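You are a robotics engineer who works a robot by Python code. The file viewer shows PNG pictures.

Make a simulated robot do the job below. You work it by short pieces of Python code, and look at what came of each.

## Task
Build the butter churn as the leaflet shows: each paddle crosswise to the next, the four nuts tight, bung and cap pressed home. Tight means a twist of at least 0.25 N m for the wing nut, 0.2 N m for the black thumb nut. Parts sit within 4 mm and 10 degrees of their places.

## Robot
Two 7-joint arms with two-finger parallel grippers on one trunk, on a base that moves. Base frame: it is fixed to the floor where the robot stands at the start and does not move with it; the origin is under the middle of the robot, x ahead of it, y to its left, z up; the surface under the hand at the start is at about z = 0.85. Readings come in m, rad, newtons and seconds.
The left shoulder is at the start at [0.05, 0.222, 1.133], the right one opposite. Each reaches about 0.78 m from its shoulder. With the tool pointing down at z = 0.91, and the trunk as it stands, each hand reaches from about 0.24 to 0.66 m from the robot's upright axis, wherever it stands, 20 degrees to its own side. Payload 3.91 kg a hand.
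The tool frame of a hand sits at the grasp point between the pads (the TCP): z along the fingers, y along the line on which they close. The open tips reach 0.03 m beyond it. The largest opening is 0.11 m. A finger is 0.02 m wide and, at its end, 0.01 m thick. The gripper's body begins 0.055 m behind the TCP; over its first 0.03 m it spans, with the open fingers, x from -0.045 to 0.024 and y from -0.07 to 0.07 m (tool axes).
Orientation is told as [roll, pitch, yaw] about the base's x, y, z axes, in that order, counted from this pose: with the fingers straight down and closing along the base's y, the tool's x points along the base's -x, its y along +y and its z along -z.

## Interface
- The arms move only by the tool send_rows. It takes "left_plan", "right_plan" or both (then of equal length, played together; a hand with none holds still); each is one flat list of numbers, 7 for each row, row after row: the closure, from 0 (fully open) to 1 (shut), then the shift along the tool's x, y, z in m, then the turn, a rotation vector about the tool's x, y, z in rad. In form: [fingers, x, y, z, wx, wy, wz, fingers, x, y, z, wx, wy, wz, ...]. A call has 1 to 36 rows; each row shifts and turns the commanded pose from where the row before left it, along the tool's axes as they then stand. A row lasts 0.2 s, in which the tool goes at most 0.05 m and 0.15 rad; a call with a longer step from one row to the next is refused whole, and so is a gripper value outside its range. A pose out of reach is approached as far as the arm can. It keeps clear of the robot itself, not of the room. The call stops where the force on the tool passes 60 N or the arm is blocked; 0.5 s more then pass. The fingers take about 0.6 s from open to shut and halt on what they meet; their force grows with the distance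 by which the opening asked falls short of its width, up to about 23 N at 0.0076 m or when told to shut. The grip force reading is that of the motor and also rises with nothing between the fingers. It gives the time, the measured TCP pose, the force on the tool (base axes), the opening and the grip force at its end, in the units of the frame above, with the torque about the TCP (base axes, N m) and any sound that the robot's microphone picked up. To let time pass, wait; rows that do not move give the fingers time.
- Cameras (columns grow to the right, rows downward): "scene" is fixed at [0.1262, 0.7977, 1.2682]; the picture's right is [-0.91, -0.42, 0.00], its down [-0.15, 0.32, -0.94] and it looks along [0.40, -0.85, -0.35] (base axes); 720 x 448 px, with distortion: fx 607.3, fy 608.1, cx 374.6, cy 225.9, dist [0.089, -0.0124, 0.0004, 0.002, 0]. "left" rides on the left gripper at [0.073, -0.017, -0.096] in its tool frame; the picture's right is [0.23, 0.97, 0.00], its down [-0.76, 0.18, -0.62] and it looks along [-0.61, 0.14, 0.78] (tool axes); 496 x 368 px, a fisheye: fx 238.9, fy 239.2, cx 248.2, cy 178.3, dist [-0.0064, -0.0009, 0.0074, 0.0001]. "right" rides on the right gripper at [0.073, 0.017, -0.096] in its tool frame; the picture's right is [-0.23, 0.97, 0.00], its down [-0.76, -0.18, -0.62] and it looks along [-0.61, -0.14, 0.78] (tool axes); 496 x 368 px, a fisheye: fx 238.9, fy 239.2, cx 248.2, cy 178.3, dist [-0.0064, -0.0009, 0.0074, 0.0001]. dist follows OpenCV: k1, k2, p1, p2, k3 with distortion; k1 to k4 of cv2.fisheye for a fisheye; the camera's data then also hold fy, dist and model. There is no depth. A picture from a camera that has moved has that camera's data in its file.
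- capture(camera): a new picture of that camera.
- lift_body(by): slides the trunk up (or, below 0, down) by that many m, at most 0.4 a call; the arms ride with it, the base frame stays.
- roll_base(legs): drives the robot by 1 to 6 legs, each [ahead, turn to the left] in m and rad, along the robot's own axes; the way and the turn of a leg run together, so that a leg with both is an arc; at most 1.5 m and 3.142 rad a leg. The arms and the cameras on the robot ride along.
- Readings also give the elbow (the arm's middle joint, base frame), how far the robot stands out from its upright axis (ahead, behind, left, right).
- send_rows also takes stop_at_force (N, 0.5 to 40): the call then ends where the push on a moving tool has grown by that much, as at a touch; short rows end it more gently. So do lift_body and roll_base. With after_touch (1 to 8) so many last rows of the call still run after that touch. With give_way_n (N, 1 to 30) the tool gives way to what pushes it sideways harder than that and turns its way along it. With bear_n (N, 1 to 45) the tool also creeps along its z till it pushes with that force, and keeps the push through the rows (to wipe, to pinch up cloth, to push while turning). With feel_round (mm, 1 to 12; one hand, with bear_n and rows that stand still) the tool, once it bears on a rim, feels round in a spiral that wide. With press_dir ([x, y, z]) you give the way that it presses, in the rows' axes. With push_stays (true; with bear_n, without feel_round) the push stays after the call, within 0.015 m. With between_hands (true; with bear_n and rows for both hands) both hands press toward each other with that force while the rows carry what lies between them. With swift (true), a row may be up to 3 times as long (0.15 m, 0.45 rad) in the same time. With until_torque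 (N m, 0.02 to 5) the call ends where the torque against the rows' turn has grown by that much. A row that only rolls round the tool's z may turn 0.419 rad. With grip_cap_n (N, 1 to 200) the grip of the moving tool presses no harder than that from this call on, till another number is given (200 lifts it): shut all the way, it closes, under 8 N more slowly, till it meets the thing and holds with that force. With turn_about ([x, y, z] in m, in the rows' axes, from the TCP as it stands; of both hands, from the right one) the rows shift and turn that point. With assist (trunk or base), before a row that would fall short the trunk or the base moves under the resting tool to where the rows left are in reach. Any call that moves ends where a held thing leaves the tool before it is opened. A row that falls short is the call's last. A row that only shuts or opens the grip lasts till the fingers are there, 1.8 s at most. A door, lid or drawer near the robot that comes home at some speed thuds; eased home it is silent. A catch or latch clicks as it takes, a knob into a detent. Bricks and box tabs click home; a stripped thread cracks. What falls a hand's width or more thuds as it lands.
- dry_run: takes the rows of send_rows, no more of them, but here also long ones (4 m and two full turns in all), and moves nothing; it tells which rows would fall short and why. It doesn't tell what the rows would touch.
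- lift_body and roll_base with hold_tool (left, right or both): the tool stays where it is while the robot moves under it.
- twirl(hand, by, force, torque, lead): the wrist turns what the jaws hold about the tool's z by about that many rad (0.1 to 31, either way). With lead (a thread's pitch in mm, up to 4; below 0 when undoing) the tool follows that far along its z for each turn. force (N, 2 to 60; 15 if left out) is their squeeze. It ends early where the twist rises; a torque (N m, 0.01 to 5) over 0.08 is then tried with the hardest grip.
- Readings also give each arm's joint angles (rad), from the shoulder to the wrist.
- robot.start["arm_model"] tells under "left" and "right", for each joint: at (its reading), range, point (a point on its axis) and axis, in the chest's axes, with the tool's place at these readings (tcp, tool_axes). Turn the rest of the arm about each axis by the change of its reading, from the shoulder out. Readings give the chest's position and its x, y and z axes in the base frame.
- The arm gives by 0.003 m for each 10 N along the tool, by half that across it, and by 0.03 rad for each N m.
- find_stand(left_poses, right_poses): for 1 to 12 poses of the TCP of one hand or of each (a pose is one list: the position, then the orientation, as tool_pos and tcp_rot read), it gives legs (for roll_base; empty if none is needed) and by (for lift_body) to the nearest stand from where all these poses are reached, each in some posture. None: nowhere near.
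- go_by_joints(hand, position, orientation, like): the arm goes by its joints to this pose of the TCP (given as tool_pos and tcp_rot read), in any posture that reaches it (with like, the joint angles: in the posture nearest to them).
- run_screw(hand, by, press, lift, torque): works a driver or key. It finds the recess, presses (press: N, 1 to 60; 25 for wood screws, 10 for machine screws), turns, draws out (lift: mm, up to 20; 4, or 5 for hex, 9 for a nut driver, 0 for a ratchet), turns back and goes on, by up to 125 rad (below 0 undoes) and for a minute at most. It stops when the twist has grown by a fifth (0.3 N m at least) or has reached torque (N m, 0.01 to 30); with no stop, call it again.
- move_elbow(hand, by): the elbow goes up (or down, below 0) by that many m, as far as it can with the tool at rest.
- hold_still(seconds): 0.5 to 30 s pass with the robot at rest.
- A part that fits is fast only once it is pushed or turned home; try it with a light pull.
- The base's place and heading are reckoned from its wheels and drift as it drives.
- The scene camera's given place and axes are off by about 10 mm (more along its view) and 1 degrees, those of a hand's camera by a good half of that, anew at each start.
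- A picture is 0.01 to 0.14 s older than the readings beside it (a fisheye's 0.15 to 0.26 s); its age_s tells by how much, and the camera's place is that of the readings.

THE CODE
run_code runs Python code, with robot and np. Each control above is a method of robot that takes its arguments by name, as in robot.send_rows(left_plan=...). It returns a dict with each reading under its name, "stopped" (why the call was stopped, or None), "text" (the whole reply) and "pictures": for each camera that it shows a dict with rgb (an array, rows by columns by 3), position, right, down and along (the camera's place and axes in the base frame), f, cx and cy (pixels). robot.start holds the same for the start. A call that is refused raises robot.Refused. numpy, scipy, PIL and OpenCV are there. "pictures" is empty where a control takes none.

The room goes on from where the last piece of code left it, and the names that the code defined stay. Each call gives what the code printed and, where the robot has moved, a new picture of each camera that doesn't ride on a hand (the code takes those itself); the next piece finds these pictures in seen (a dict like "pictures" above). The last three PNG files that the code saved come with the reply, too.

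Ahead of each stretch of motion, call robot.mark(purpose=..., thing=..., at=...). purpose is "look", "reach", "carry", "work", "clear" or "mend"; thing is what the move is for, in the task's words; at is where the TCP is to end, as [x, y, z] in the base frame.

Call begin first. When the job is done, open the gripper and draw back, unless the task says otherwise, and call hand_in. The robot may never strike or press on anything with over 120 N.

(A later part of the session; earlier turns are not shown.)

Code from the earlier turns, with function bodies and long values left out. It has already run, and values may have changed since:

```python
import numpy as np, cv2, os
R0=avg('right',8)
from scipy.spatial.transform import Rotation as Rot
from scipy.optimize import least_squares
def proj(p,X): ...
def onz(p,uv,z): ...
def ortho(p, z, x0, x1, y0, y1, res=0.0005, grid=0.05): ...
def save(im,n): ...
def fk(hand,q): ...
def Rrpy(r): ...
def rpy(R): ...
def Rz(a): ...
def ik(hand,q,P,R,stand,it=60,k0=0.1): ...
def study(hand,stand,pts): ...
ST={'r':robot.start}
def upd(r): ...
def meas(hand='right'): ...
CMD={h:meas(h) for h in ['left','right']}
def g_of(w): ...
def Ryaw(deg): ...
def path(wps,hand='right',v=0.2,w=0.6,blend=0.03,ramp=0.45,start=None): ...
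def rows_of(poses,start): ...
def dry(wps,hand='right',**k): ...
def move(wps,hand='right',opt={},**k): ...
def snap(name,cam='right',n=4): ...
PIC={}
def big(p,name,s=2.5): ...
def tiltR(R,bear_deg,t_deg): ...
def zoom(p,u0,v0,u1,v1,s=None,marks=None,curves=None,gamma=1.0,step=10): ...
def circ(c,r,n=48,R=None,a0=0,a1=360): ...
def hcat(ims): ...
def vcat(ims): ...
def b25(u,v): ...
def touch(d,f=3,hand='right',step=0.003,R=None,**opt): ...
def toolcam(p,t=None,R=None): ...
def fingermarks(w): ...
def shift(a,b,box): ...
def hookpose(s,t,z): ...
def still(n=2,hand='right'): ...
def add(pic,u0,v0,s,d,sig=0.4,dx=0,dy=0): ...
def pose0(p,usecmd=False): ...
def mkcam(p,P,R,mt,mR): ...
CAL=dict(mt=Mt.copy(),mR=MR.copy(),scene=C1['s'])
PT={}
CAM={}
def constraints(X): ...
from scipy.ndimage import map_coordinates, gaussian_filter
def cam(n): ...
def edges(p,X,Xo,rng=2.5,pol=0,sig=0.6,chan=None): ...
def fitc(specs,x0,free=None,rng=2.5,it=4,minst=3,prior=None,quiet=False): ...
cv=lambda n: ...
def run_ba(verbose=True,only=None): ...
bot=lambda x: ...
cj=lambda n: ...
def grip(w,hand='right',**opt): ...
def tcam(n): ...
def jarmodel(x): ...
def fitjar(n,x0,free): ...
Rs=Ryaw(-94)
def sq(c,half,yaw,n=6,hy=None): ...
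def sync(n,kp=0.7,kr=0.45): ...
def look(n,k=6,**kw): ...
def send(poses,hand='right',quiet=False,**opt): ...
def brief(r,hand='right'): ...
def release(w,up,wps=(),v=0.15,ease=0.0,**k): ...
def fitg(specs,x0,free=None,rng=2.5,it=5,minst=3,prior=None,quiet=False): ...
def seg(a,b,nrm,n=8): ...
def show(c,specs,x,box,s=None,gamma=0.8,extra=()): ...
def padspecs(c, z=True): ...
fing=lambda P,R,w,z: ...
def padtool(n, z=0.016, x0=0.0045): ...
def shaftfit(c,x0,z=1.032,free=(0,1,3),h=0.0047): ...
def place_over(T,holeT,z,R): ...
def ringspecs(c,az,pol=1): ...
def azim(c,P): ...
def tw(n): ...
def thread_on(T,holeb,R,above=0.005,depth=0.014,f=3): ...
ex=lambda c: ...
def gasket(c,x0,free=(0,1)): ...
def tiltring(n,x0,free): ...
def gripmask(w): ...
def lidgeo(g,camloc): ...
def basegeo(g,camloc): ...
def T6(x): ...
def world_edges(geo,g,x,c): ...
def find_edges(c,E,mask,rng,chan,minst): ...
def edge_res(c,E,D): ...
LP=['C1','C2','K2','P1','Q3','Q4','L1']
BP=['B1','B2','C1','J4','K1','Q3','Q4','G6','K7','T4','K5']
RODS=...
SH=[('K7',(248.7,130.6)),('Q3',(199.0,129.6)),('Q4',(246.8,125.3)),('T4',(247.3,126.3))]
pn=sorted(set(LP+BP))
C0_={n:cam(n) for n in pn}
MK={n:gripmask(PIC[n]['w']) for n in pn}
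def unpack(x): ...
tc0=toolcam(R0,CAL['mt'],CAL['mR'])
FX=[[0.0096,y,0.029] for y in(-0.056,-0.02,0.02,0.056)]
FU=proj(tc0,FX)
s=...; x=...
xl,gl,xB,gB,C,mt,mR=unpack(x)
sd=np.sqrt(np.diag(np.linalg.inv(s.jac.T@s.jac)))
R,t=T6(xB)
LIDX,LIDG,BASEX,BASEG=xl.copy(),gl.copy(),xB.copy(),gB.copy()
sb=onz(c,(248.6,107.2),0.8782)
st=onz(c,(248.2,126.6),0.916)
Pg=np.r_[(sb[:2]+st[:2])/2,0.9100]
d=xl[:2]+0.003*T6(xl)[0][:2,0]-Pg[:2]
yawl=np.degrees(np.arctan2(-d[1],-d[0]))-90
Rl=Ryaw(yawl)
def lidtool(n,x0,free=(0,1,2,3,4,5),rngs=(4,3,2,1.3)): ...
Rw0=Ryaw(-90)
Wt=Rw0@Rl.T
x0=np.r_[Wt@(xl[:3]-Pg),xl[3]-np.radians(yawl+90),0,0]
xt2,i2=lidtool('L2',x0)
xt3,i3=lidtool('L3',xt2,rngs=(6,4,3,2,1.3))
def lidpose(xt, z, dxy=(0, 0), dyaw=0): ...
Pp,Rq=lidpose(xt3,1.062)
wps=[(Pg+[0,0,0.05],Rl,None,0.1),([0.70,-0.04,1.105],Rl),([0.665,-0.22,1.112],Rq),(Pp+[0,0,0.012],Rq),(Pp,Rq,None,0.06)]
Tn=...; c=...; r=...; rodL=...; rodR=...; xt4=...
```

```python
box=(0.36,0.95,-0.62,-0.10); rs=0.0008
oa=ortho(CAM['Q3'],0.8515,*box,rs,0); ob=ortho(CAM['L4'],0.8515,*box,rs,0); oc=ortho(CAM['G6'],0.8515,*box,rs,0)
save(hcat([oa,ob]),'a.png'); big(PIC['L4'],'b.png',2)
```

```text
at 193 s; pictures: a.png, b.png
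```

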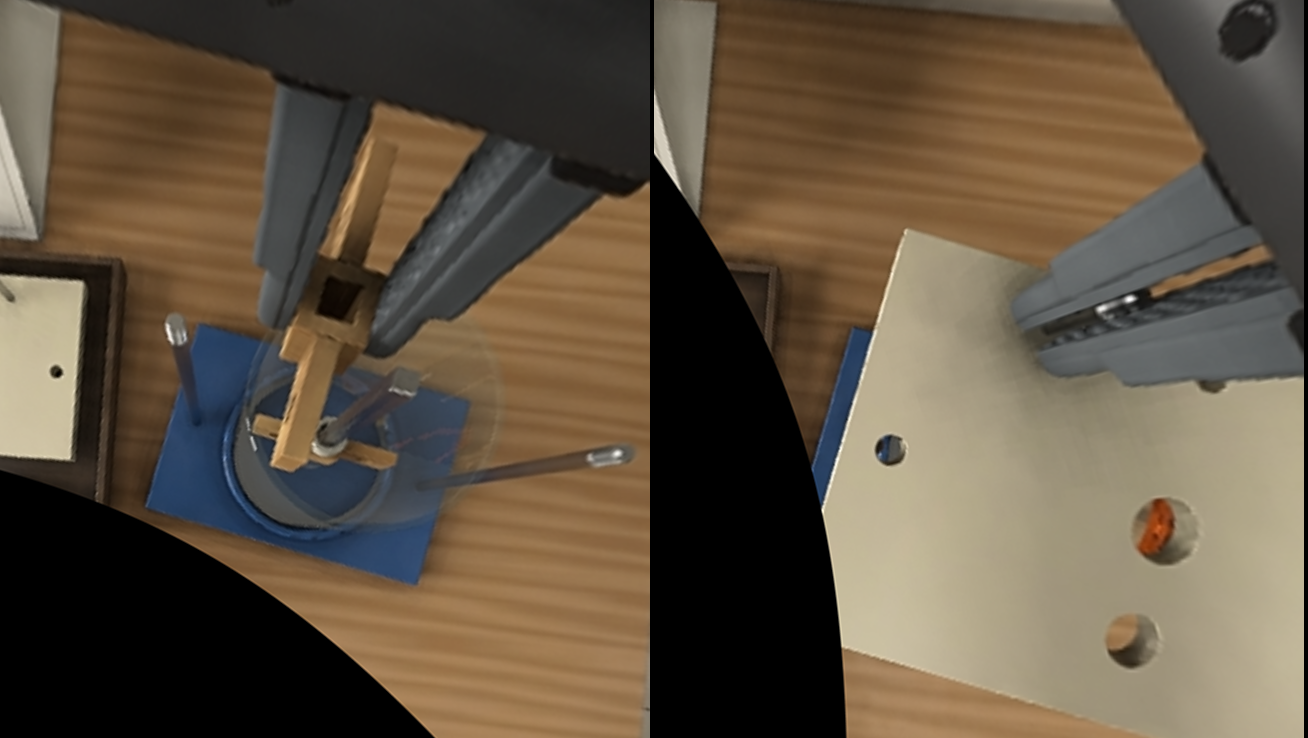

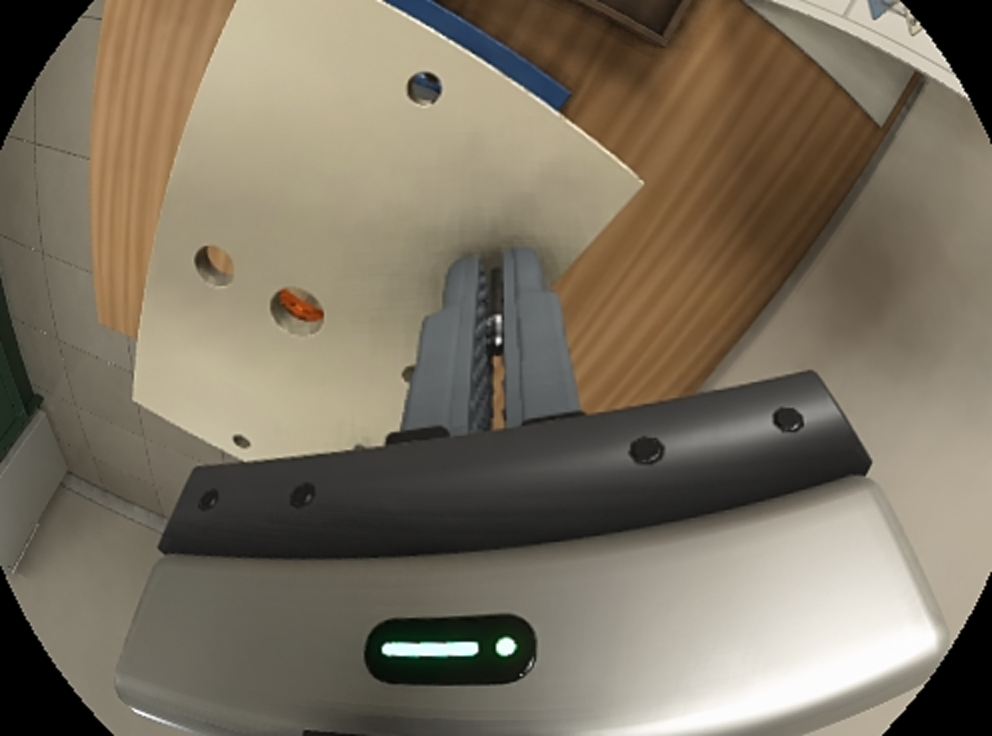

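```python
ZT=0.8515; gx=np.arange(0.92,0.33,-0.001); gy=np.arange(-0.17,-0.58,-0.001); GX,GY=np.meshgrid(gx,gy,indexing='ij'); GP=np.stack([GX.ravel(),GY.ravel(),np.full(GX.size,ZT)],1)
def woodmask(n):
    im=gaussian_filter(PIC[n]['rgb'].astype(np.float32),(0.7,0.7,0)); r_,g_,b_=im[...,0],im[...,1],im[...,2]+1
    m=(r_/b_>1.55)&(r_/b_<2.9)&(r_/(g_+1)>1.18)&(r_/(g_+1)<1.62)&(r_>70); m&=gripmask(PIC[n]['w'])==0
    m[:3]=0; m[:,:3]=0; m[:,-3:]=0
    return cv2.erode(m.astype(np.uint8),np.ones((5,5),np.uint8))
def tex(c,wm,M=None):
    uv=proj(c,GP).reshape(GX.shape+(2,)).astype(np.float32)
    g=cv2.remap(np.log(c['rgb'].astype(np.float32).mean(2)+1),uv[...,0],uv[...,1],cv2.INTER_CUBIC)
    if M is None: M=cv2.remap(wm,uv[...,0],uv[...,1],cv2.INTER_NEAREST).astype(np.float32)
    nb=lambda s:cv2.GaussianBlur(g*M,(0,0),s)/(cv2.GaussianBlur(M,(0,0),s)+1e-4)
    return (nb(1.5)-nb(7))*M,M
keep=np.ones(GX.shape,np.uint8); loc_=(GP[:,:2]-BASEX[:2])@Rz(BASEX[3])[:2,:2]; keep[((np.abs(loc_[:,0])<0.09)&(np.abs(loc_[:,1])<0.125)).reshape(GX.shape)]=0
keep[(GY>-0.185-(GX-0.33)*0.07)&(GX<0.77)]=0
num=0;den=0
for n in['K1','G6','B2','C1','K7','T4','Q3','Q4','J4']:
    t_,M=tex(CAM[n],woodmask(n)); M=cv2.erode(M*keep,np.ones((9,9),np.uint8)); num=num+t_*M; den=den+M
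REF=num/np.maximum(den,1e-3); RM=(den>0)
def register(n,extra=None,sp=0.0007,sr=0.0015,syaw=0.005):
    c0=cam(n); wm=woodmask(n); mk=lambda d:mkcam(PIC[n],c0['P']+d[:3],Rot.from_rotvec(d[3:]).as_matrix()@c0['R'],CAL['mt'],CAL['mR'])
    _,M=tex(c0,wm); M=M*keep; sel=(cv2.erode(M,np.ones((9,9),np.uint8))>0)&RM; sel[1::2]=False; sel[:,1::2]=False
    def res(d):
        t_,_=tex(mk(d),wm,M); o=[(t_-REF)[sel]/0.012/3,d[:3]/sp,d[3:5]/sr,[d[5]/syaw]]
        if extra: o.append(extra(mk(d)))
        return np.concatenate(o)
    def jac(d):
        r0=res(d); return np.stack([(res(d+np.eye(6)[i]*3e-4)-res(d-np.eye(6)[i]*3e-4))/6e-4 for i in range(6)],1)
    s=least_squares(res,np.zeros(6),jac=jac,loss='soft_l1',x_scale=0.001,max_nfev=8); sd=np.sqrt(np.diag(np.linalg.inv(s.jac.T@s.jac)))
    t_,_=tex(mk(s.x),wm,M); print(n,'n',sel.sum(),'corr',np.round(np.corrcoef(t_[sel],REF[sel])[0,1],3),'mm',np.round(s.x[:3]*1e3,2),'deg',np.round(np.degrees(s.x[3:]),2),'sd',np.round(sd[:3]*1e3,2),np.round(np.degrees(sd[3:]),2))
    return mk(s.x),t_
for n in['K1','Q4','P5','Q3']: register(n)
cL,t_=register('L4')
save(hcat([np.repeat(np.clip(128+a*1200,0,255).astype(np.uint8)[...,None],3,2) for a in(REF,t_)]),'a.png')
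def lidworld(c,xt):
    Wt=c['R']@Rw0.T; Rl_=Wt@T6(xt)[0]; t=c['P']+Wt@xt[:3]; hb=[t+Rl_@[0,s*0.0901,-0.0115] for s in(1,-1)]
    print('lid centre',t,'yaw',np.round(np.degrees(np.arctan2(Rl_[1,0],Rl_[0,0])),2),'tilt',np.round(np.degrees(Rl_[:2,2]),2),'hole-rod mm L',np.round((hb[0]-rodL)*1e3,1),'R',np.round((hb[1]-rodR)*1e3,1)); return t,Rl_,hb
lidworld(cam('L4'),xt4); lidworld(cL,xt4); print(np.degrees(BASEX[3]))
```

```text
Traceback (most recent call last):
  File "code68", line 18, in <module>
    t_,M=tex(CAM[n],woodmask(n)); M=cv2.erode(M*keep,np.ones((9,9),np.uint8)); num=num+t_*M; den=den+M
             ~~~^^^
KeyError: 'K1'
at 193 s; pictures: none, as the robot has not moved
```

```python
for n in C:
    if n not in CAM: CAM[n]=C[n]
num=0;den=0
for n in['K1','G6','B2','C1','K7','T4','Q3','Q4','J4']:
    t_,M=tex(CAM[n],woodmask(n)); M=cv2.erode(M*keep,np.ones((9,9),np.uint8)); num=num+t_*M; den=den+M
REF=num/np.maximum(den,1e-3); RM=(den>0)
def register(n,extra=None,sp=0.0007,sr=0.0015,syaw=0.005):
    c0=cam(n); wm=woodmask(n); mk=lambda d:mkcam(PIC[n],c0['P']+d[:3],Rot.from_rotvec(d[3:]).as_matrix()@c0['R'],CAL['mt'],CAL['mR'])
    _,M=tex(c0,wm); M=M*keep; sel=(cv2.erode(M,np.ones((9,9),np.uint8))>0)&RM; sel[1::2]=False; sel[:,1::2]=False
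    def res(d):
        t_,_=tex(mk(d),wm,M); o=[(t_-REF)[sel]/0.012/3,d[:3]/sp,d[3:5]/sr,[d[5]/syaw]]
        if extra: o.append(extra(mk(d)))
        return np.concatenate(o)
    def jac(d):
        return np.stack([(res(d+np.eye(6)[i]*3e-4)-res(d-np.eye(6)[i]*3e-4))/6e-4 for i in range(6)],1)
    s=least_squares(res,np.zeros(6),jac=jac,loss='soft_l1',x_scale=0.001,max_nfev=8); sd=np.sqrt(np.diag(np.linalg.inv(s.jac.T@s.jac)))
    t_,_=tex(mk(s.x),wm,M); print(n,'n',sel.sum(),'corr',np.round(np.corrcoef(t_[sel],REF[sel])[0,1],3),'mm',np.round(s.x[:3]*1e3,2),'deg',np.round(np.degrees(s.x[3:]),2),'sd',np.round(sd[:3]*1e3,2),np.round(np.degrees(sd[3:]),2))
    return mk(s.x),t_
for n in['K1','Q4','P5','Q3']: register(n)
c=cam('L4'); EB=world_edges(basegeo,BASEG,BASEX,c); DB_=find_edges(c,EB,gripmask(0.006),2.5,(1,0,-1),25); print([d[2].sum() for d in DB_])
cL,t_=register('L4',lambda c:edge_res(c,EB,DB_)/0.4)
save(hcat([np.repeat(np.clip(128+a*1200,0,255).astype(np.uint8)[...,None],3,2) for a in(REF,t_)]),'a.png')
def lidworld(c,xt):
    Wt=c['R']@Rw0.T; Rl_=Wt@T6(xt)[0]; t=c['P']+Wt@xt[:3]; hb=[t+Rl_@[0,s*0.0901,-0.0115] for s in(1,-1)]
    print('lid centre',t,'yaw',np.round(np.degrees(np.arctan2(Rl_[1,0],Rl_[0,0])),2),'tilt',np.round(np.degrees(Rl_[:2,2]),2),'hole-rod mm L',np.round((hb[0]-rodL)*1e3,1),'R',np.round((hb[1]-rodR)*1e3,1)); return t,Rl_,hb
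lidworld(cam('L4'),xt4); lidworld(cL,xt4); print(np.degrees(BASEX[3]))
```

```text
K1 n 27157 corr 0.991 mm [-0.12 -0.49 -0.2 ] deg [ 0.13 -0.03 -0.11] sd [0.09 0.17 0.05] [0.02 0.01 0.01]
Q4 n 15292 corr 0.983 mm [-0.12 -0.28  0.17] deg [-0.02 -0.02  0.01] sd [0.15 0.25 0.13] [0.04 0.03 0.02]
P5 n 26282 corr 0.988 mm [-0.18 -0.05 -0.98] deg [-0.13  0.17  0.06] sd [0.08 0.17 0.04] [0.02 0.01 0.01]
Q3 n 16120 corr 0.945 mm [0.15 0.35 0.03] deg [0.07 0.05 0.02] sd [0.16 0.2  0.13] [0.04 0.03 0.02]
[np.int64(0), np.int64(1), np.int64(17), np.int64(0)]
L4 n 15218 corr 0.985 mm [-0.29 -0.47  1.88] deg [-0.06  0.02  0.18] sd [0.15 0.18 0.06] [0.03 0.02 0.02]
lid centre [ 0.5862 -0.3438  1.0617] yaw -16.4 tilt [-0.42  0.11] hole-rod mm L [ 1.5 -0.4 22.2] R [ 0.9 -0.2 22.1]
lid centre [ 0.586  -0.3445  1.0637] yaw -16.22 tilt [-0.4   0.17] hole-rod mm L [ 1. -1. 24.] R [ 0.9 -1.  24.2]
-16.18273775241345
at 193 s; pictures: a.png
```

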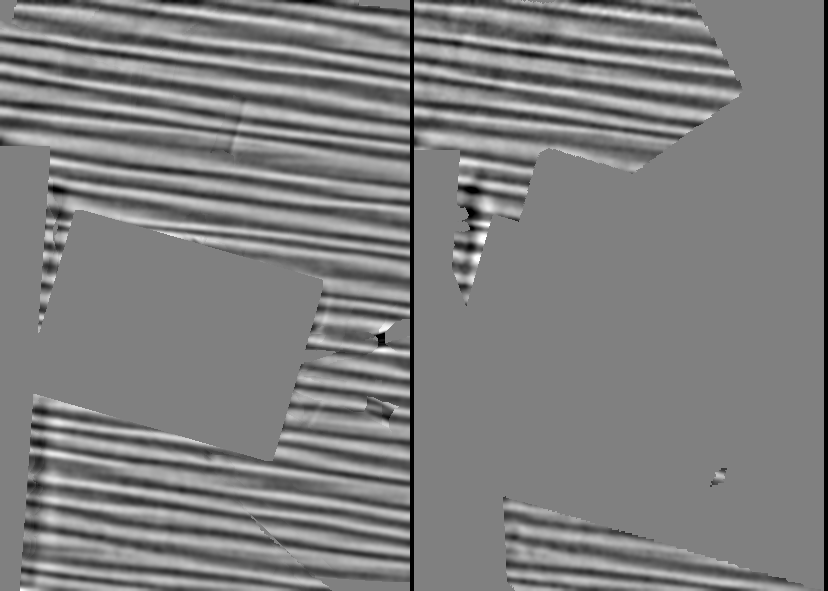

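```python
CAM['L4']=cL; CMD['right']=(cL['P'],cL['R']); P,R=CMD['right']
r=move([(P+[-0.00095,0.0009,-0.0205],R)],v=0.04,ramp=0.3)
c=look('L5',10,kp=0.3,kr=0.1); xt5,_=lidtool('L5',xt4)
EB=world_edges(basegeo,BASEG,BASEX,c); DB_=find_edges(c,EB,gripmask(0.006),2.5,(1,0,-1),25)
cL,_=register('L5',lambda c:edge_res(c,EB,DB_)/0.4); lidworld(c,xt5); lidworld(cL,xt5)
save(hcat([zoom(cL,192,25,232,65,s=14,gamma=0.6,curves=[proj(cL,circ(rodL,0.0038,24))]),zoom(cL,128,133,168,173,s=14,gamma=0.6,curves=[proj(cL,sq(Tn,0.005,-16))])]),'a.png')
```

```text
t 194.3 pos [0.6499, -0.3073, 1.0744] rpy [  0.1   0.1 -57.8] F [1.1, -1.4, -2.8] T [0.15, -0.22, 0.01] w 0.0056 gf 23.2 q [ 1.47  2.09 -1.42  1.29 -1.54  1.64 -1.95]    meas-cmd mm [ 0.8  0.1 -1.3] deg [ 0.14 -0.   -0.  ]
lid in tool [-0.0736  0.0035 -0.0326] deg [-48.5   -0.23  -0.32] n 126 med 0.19
L5 n 15411 corr 0.986 mm [-0.24  0.42  0.6 ] deg [-0.02  0.03  0.01] sd [0.14 0.16 0.06] [0.03 0.02 0.02]
lid centre [ 0.585  -0.3437  1.0427] yaw -16.25 tilt [-0.4   0.07] hole-rod mm L [ 0.1 -0.2  3.1] R [-0.1 -0.2  3. ]
lid centre [ 0.5848 -0.3433  1.0433] yaw -16.24 tilt [-0.38  0.09] hole-rod mm L [-0.1  0.2  3.7] R [-0.3  0.2  3.7]
at 194 s; pictures: scene, a.png
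```

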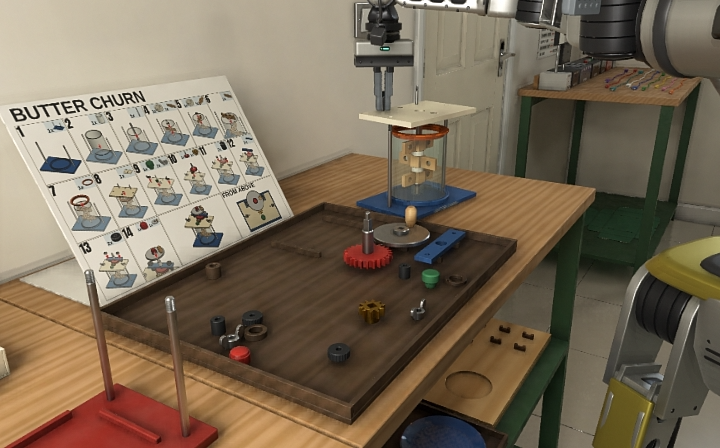

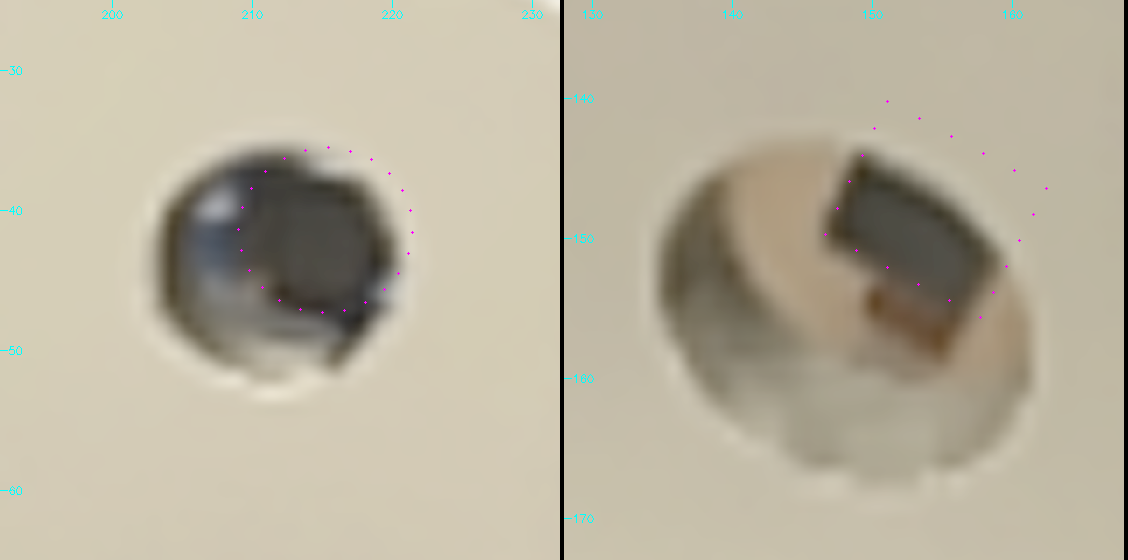

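```python
r=touch([0.0001,0,-0.032],f=6,step=0.003)
snap('L6'); xt6,i6=lidtool('L6',xt5); lidworld(cam('L6'),xt6); snap('S19','scene',8)
save(i6,'a.png'); save(zoom(PIC['S19'],340,85,490,160,s=9,gamma=0.9),'b.png')
```

```text
t 197.2 pos [0.6507, -0.3063, 1.0475] rpy [ -0.1   0.1 -57.8] F [0.2, 0.1, -2.1] T [0.08, -0.16, -0.03] w 0.0056 gf 22.9 q [ 1.48  2.09 -1.52  1.29 -1.52  1.56 -1.95]
   >> stopped in row 11 (right hand): touch    meas-cmd mm [0.7 0.5 0. ] deg [ 0.07  0.09 -0.  ]
lid in tool [-0.0733  0.0036 -0.0324] deg [-48.51   0.04   0.03] n 111 med 0.19
lid centre [ 0.5857 -0.3423  1.0156] yaw -16.23 tilt [ 0.15 -0.06] hole-rod mm L [  0.7   1.2 -23.9] R [  0.6   1.3 -24. ]
at 197 s; pictures: scene, a.png, b.png
```

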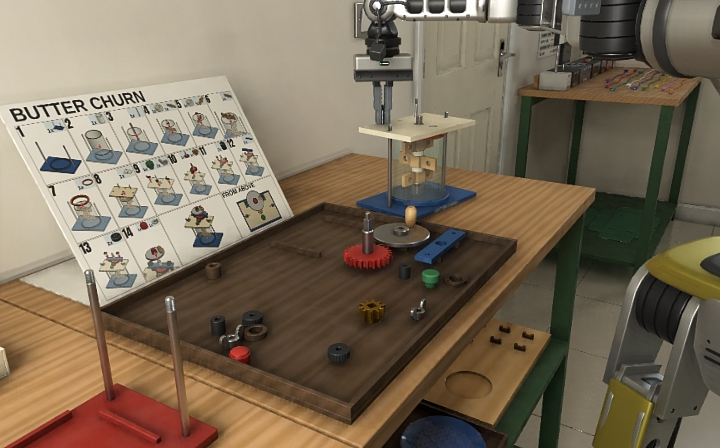

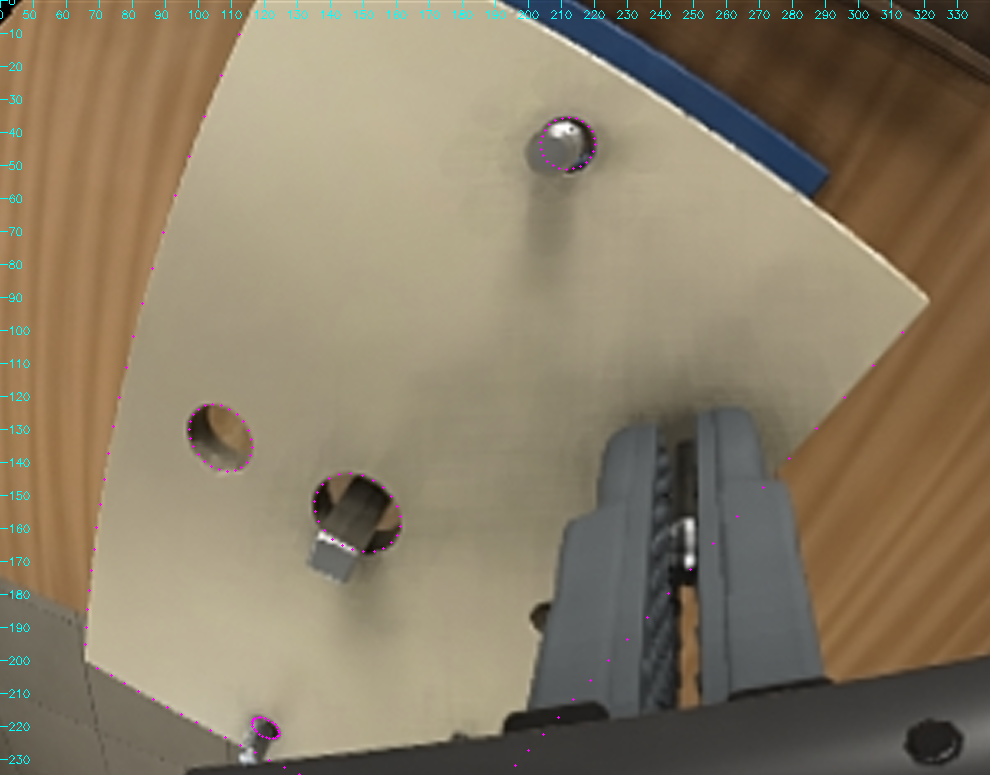

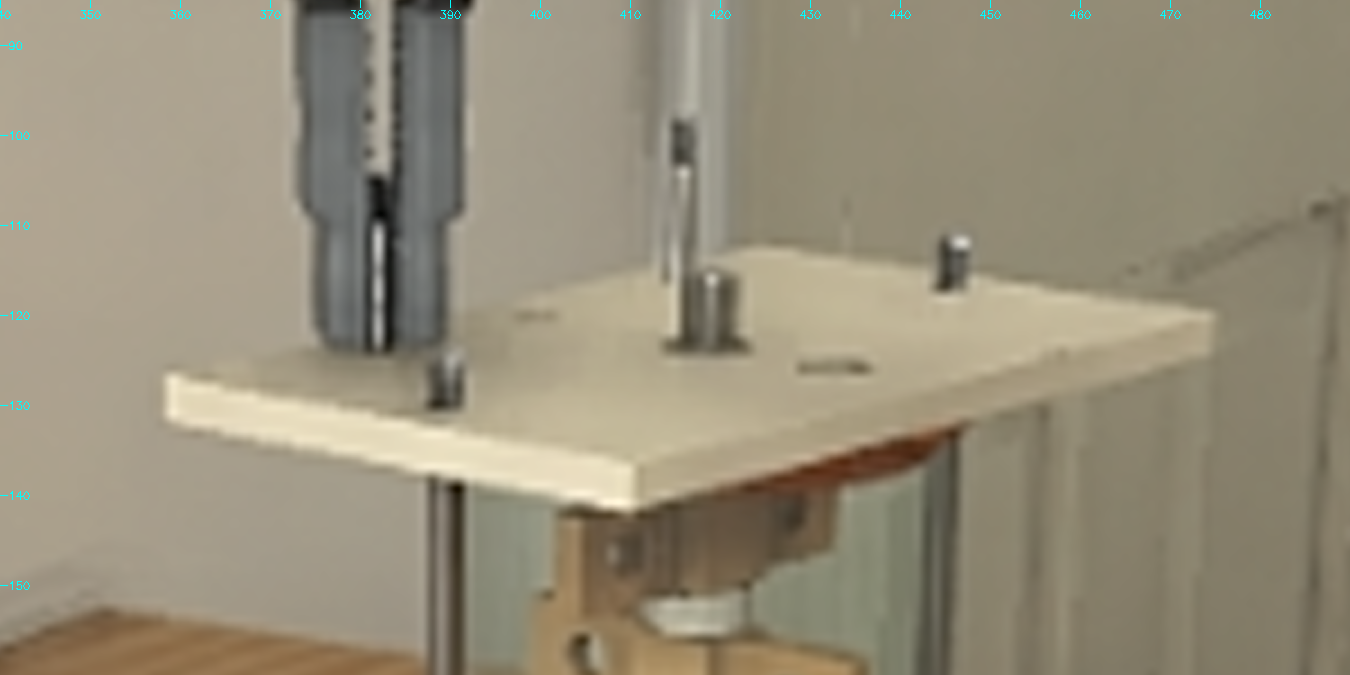

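```python
robot.mark(purpose='clear',thing='lid',at=[0.645,-0.30,1.105])
P,R=CMD['right']
r=release(0.018,0.045,[([0.635,-0.29,1.11],Ryaw(-62),0.03)],ease=-0.0005); c=look('M1'); big(PIC['M1'],'a.png',2)
save(hcat([zoom(PIC['S19'],205,310,255,355,s=12,gamma=0.6),zoom(PIC['S19'],400,290,440,330,s=13,gamma=0.6)]),'b.png')
save(hcat([zoom(PIC['J1'],145,65,205,125,s=9,gamma=0.6),zoom(PIC['X1'],220,155,280,215,s=9,gamma=0.6),zoom(PIC['Q1'],315,15,375,85,s=8,gamma=0.6)]),'c.png')
```

```text
t 199.5 pos [0.6337, -0.2904, 1.1099] rpy [  0.   -0.2 -62.1] F [0.3, -0.1, 0.1] T [0.0, -0.02, -0.01] w 0.0299 gf 0.1 q [ 1.41  2.13 -1.28  1.39 -1.52  1.73 -1.8 ]    meas-cmd mm [-1.3 -0.4 -0.1] deg [-0.2  -0.11 -0.11]
at 199 s; pictures: scene, a.png, b.png, c.png
```

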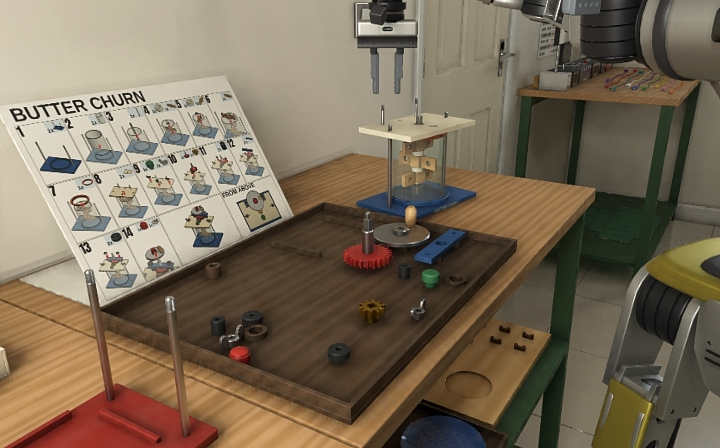

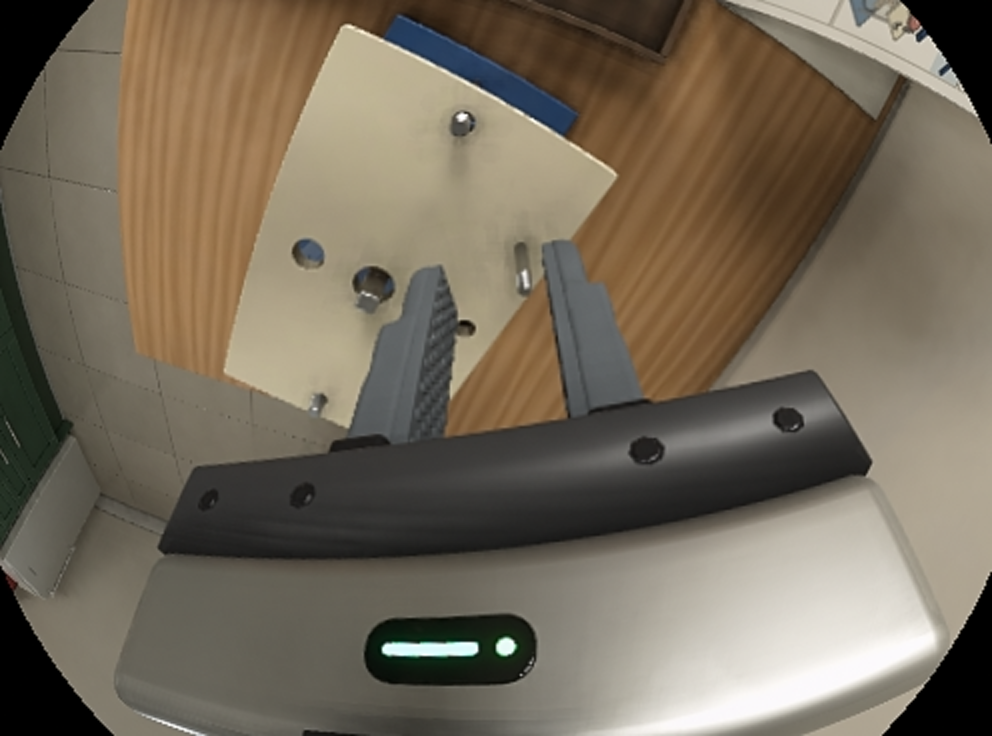

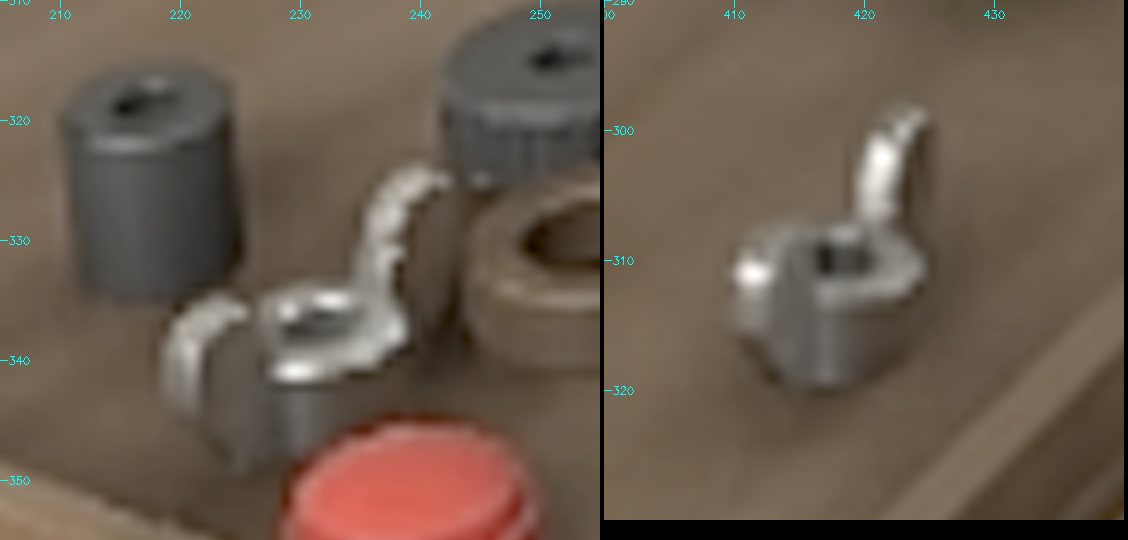

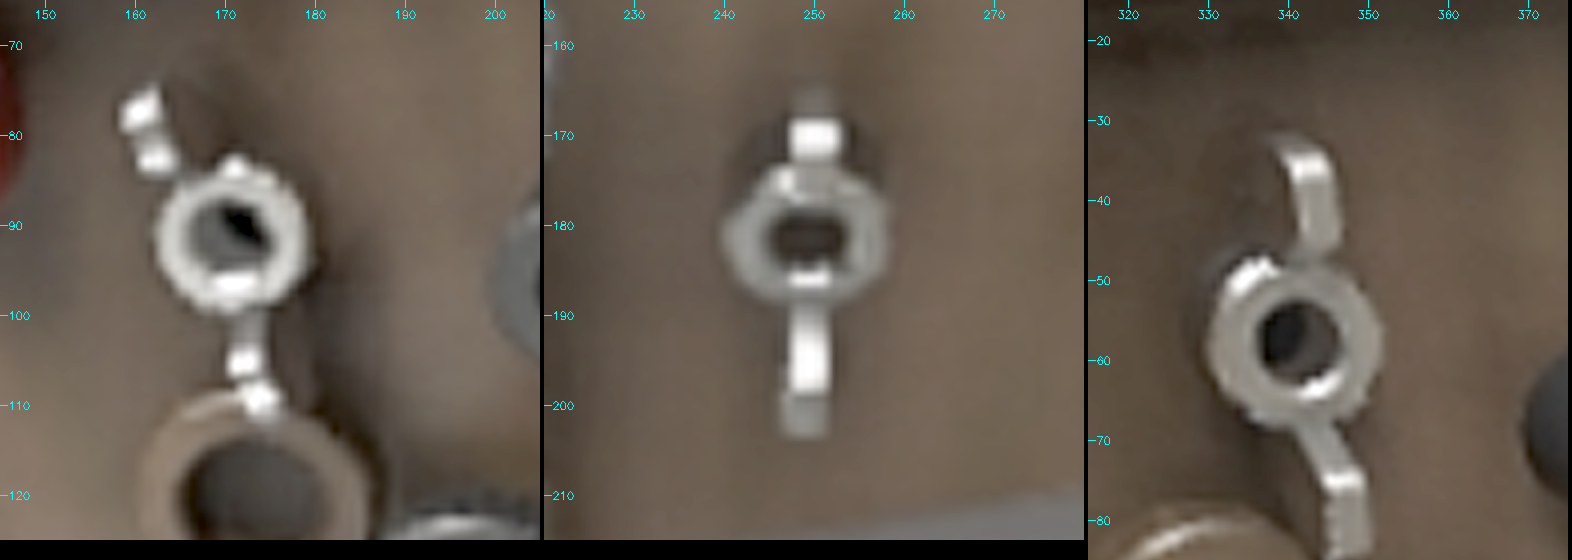

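```python
robot.mark(purpose='reach',thing='wing nut',at=[0.387,0.125,0.888])
Pa=PT['wn1']+[0.0005,0.0007,0]
wps=[([0.58,-0.19,1.105],Ryaw(-70),0.032),([0.41,0.09,0.99],Rs),([Pa[0],Pa[1],0.92],Rs)]
r=dry(wps)
def nutspecs(c,az,ro=True):
    return [(c,lambda x,dr:circ(x[:3],x[3]+dr,12,None,az+60,az+135),-1),(c,lambda x,dr:circ(x[:3],x[3]+dr,12,None,az+225,az+300),-1),(c,lambda x,dr:circ(x[:3],x[4]+dr,20,None,az-100,az+100),1)]
if 'every row' in r['text']:
    r=move(wps); c=look('N1',8)
    sp=nutspecs(c,86); xn=fitg(sp,[*Pa,0.0082,0.0044],free=[0,1,3,4],rng=3)
    save(show(c,sp,xn,(205,80,295,170),s=9,gamma=0.6),'a.png')
```

```text
17 rows; every row is in reach
t 203.3 pos [0.3888, 0.1249, 0.9207] rpy [  0.1   0.1 -94.4] F [-0.2, -0.3, 0.2] T [0.01, 0.01, 0.02] w 0.0319 gf 0.0 q [ 1.21  1.18 -1.62  2.22 -1.92  1.36  0.56]    meas-cmd mm [ 1.2 -0.3  0.7] deg [ 0.05 -0.12 -0.37]
fit [0.3882 0.1241 0.8672 0.008  0.0047] n 44 med px 0.1
at 203 s; pictures: scene, a.png
```

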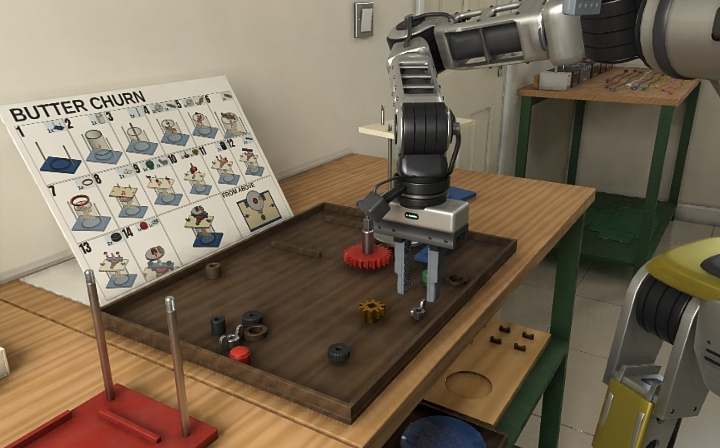

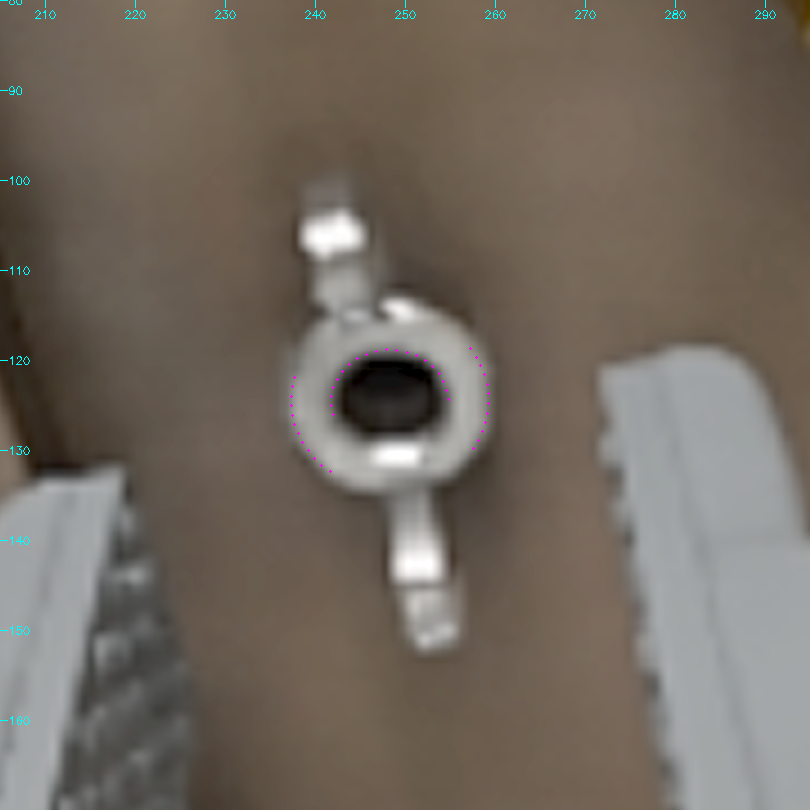

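```python
Pg=np.r_[xn[:2],0.8882]
r=move([(Pg+[0,0,0.015],Rs,0.026),(Pg,Rs,0.025)],v=0.08,ramp=0.35)
r=grip(0); snap('N2'); zt=(pose0(PIC['N2'])[0][2]+Pg[2])/2-0.8672
ct=tw('N2'); spt=nutspecs(ct,90); xt=fitg(spt,[0,0,-zt,xn[3],xn[4]],free=[0,1],rng=2.5)
robot.mark(purpose='carry',thing='wing nut',at=[0.610,-0.257,1.06])
holeb=np.array([xt[1],xt[0],zt+0.011]); Rn=Ryaw(-10)
Pp=place_over(rodL,holeb,rodL[2]+holeb[2]+0.012,Rn)
wps=[(Pg+[0,0,0.04],Rs,None,0.12),([0.42,0.07,1.0],Ryaw(-85)),([0.59,-0.14,1.085],Ryaw(-25)),(Pp+Rn@[0.0,0.033,0],Rn)]
r=dry(wps)
if 'every row' in r['text'] and 0.013<ST['r']['right_grip_width']<0.019:
    r=move(wps); c=look('N3',8); ct3=tw('N3'); spt3=nutspecs(ct3,90); xt3=fitg([(s[0],s[1],0) for s in spt3],xt,free=[0,1],rng=1.5)
    save(hcat([show(ct,spt,xt,(220,105,280,185),s=8,gamma=0.6),zoom(c,170,100,280,185,s=8,gamma=0.8,curves=[proj(c,circ(rodL,0.0038,24))]+[proj(ct3,s[1](xt,0)) for s in spt])]),'a.png')
```

```text
t 204.9 pos [0.3883, 0.1252, 0.8874] rpy [ -0.2   0.2 -94. ] F [0.9, 0.2, 0.4] T [-0.01, -0.02, 0.01] w 0.0247 gf 0.0 q [ 1.14  1.16 -1.65  2.17 -1.99  1.28  0.56]    meas-cmd mm [ 0.1  1.1 -0.8] deg [0.24 0.16 0.04]
t 205.5 pos [0.3885, 0.1252, 0.8874] rpy [ -0.2   0.2 -94. ] F [-0.1, 0.4, -0.4] T [0.04, 0.01, 0.01] w 0.0159 gf 22.4 q [ 1.14  1.16 -1.65  2.17 -1.99  1.28  0.55]    meas-cmd mm [ 0.3  1.1 -0.8] deg [0.24 0.16 0.04]
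fit [-0.     -0.0016 -0.0208  0.008   0.0047] n 32 med px 0.21
19 rows; every row is in reach
t 209.6 pos [0.6144, -0.2239, 1.0714] rpy [  0.1   0.1 -10.1] F [-0.2, 0.0, -0.3] T [0.0, -0.01, 0.01] w 0.0159 gf 23.1 q [ 1.43  2.13 -1.4   1.64 -1.49  1.61 -2.47]    meas-cmd mm [ 0.   0.3 -0.5] deg [ 0.12  0.04 -0.08]
fit [-0.0001 -0.0014 -0.0208  0.008   0.0047] n 35 med px 0.33
at 210 s; pictures: scene, a.png
```

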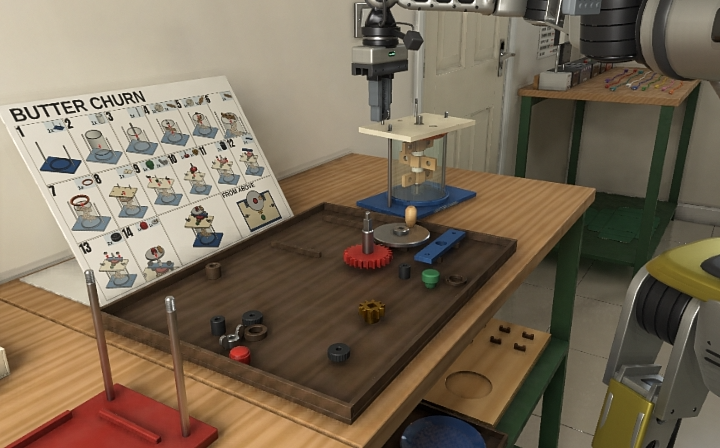

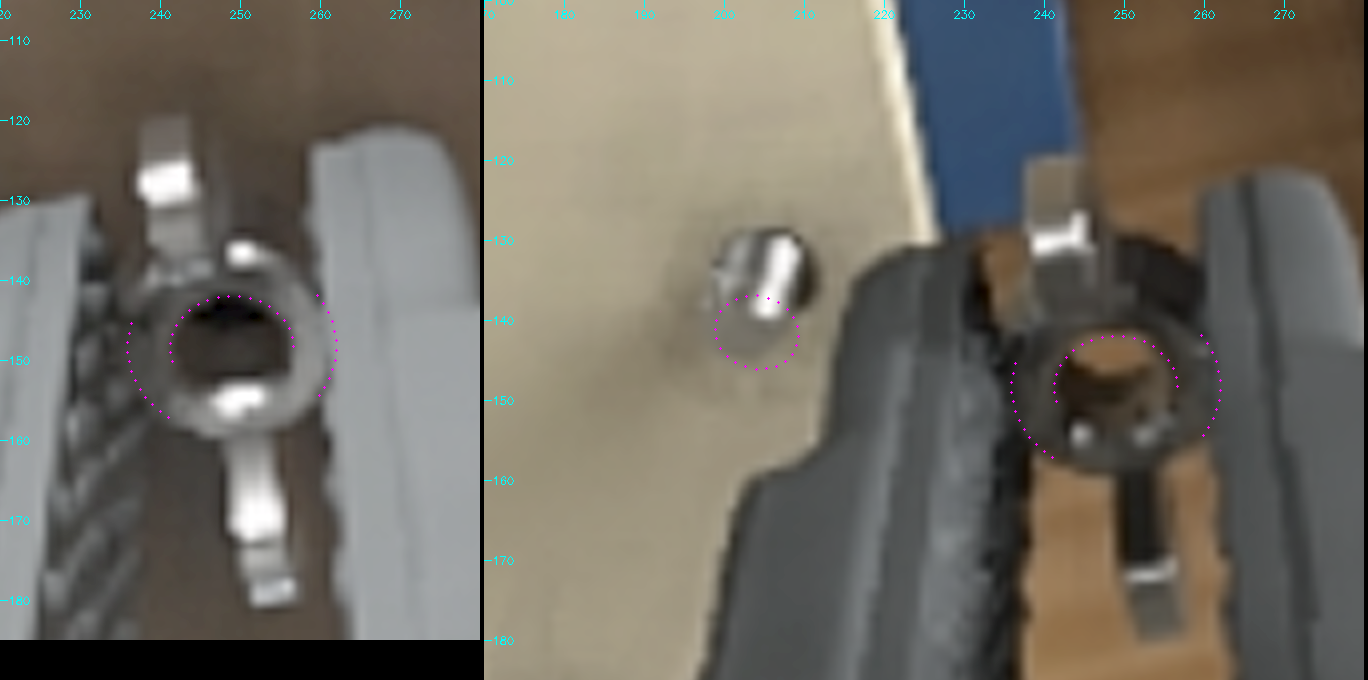

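```python
def regbase(n,**k):
    c=cam(n); EB=world_edges(basegeo,BASEG,BASEX,c); DB_=find_edges(c,EB,gripmask(PIC[n]['w']),2.5,(1,0,-1),25)
    cL,_=register(n,lambda c:edge_res(c,EB,DB_)/0.5,**k); return cL
def lidfit(c,x0,free=(0,1,3),rngs=(3,2,1.3),skip=()):
    x=np.array(x0,float); free=list(free); mk=gripmask(c['w']); G=lidgeo(LIDG,T6(x)[0].T@(c['position']-x[:3])); G=[g for i,g in enumerate(G) if i-len(G) not in skip]
    we=lambda x:[(X@T6(x)[0].T+x[:3],N@T6(x)[0].T,p) for X,N,p in G]
    for rng in rngs:
        D=find_edges(c,we(x),mk,rng,None,6)
        def res(y): xx=x.copy(); xx[free]=y; return edge_res(c,we(xx),D)
        s=least_squares(res,x[free],loss='cauchy',f_scale=0.4,x_scale=0.001); x[free]=s.x
    print('lid',np.round(x[:3],4),np.round(np.degrees(x[3:]),2),'n',len(s.fun),'med',np.round(np.median(np.abs(s.fun)),2)); return x
LW=np.array([0.5851,-0.3433,1.0156,np.radians(-16.2),0,0])
cM=regbase('M1'); lm=lidfit(cM,LW,free=(0,1,2,3),skip=(-4,-3,-2))
cN=regbase('N3'); ln=lidfit(cN,LW,free=(0,1,2,3),skip=(-4,-3,-2))
print('rod by sync',onz(c,(203.3,140.6),1.0281),'by reg',onz(cN,(203.3,140.6),1.0281),'model',rodL, 'P',c['P'],cN['P'])
save(zoom(cN,185,120,225,155,s=16,gamma=1.2,curves=[proj(cN,circ(rodL,0.0038,24))]),'a.png')
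```

```text
M1 n 22177 corr 0.986 mm [ 0.12 -0.42  1.24] deg [-0.06 -0.07  0.01] sd [0.12 0.15 0.05] [0.02 0.02 0.01]
lid [ 0.5855 -0.3437  1.0165] [-16.19   0.     0.  ] n 73 med 0.11
N3 n 5874 corr 0.982 mm [0.57 0.94 0.57] deg [-0.07 -0.01 -0.19] sd [0.24 0.21 0.2 ] [0.04 0.05 0.02]
lid [ 0.5854 -0.3432  1.0171] [-16.29   0.     0.  ] n 63 med 0.1
rod by sync [ 0.6093 -0.2571  1.0281] by reg [ 0.61   -0.2565  1.0281] model [ 0.6102 -0.257   1.0281] P [ 0.6142 -0.2243  1.0716] [ 0.6147 -0.2233  1.0722]
at 210 s; pictures: a.png
```

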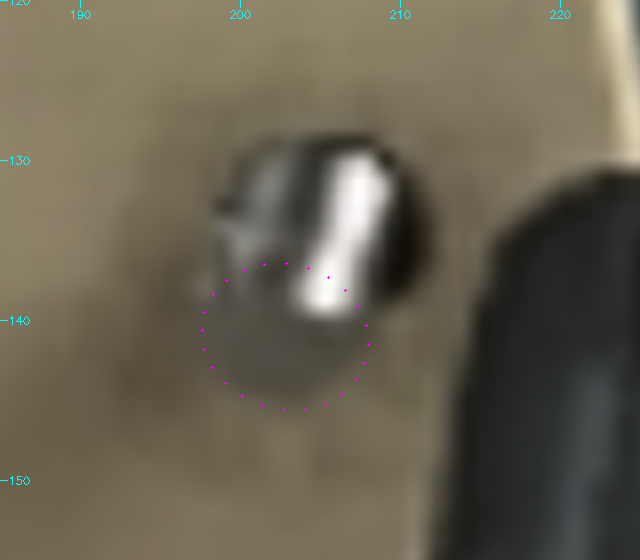

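```python
CAM['N3']=cN; CMD['right']=(cN['P'],cN['R']); T=np.array([0.6101,-0.2568,1.0281]); holeb=np.array([-0.0015,0,zt+0.011]); print(holeb, T[2]+holeb[2])
r=thread_on(T,holeb,Rn,above=0.005,depth=0.012,f=3)
snap('N4'); snap('S20','scene',8)
save(hcat([zoom(PIC['N4'],205,100,295,190,s=8,gamma=0.7),zoom(PIC['S20'],365,100,415,145,s=15,gamma=0.8)]),'a.png')
```

```text
[-0.0015  0.      0.0318] 1.0599308270027494
t 211.1 pos [0.6094, -0.2566, 1.0644] rpy [ 0.1  0.1 -9.7] F [-0.2, -0.2, 0.2] T [-0.02, 0.01, 0.02] w 0.0159 gf 22.9 q [ 1.43  2.19 -1.44  1.61 -1.49  1.58 -2.57]    meas-cmd mm [ 0.8 -0.1 -0.5] deg [0.13 0.09 0.32]
t 212.8 pos [0.6093, -0.257, 1.0515] rpy [ 0.1  0.1 -9.6] F [-0.1, 0.0, 0.5] T [-0.02, 0.0, -0.02] w 0.0159 gf 23.2 q [ 1.44  2.19 -1.48  1.61 -1.49  1.55 -2.57]
   >> stopped in row 6 (right hand): touch    meas-cmd mm [ 0.3 -0.2  0. ] deg [0.13 0.09 0.37]
at 213 s; pictures: scene, a.png
```

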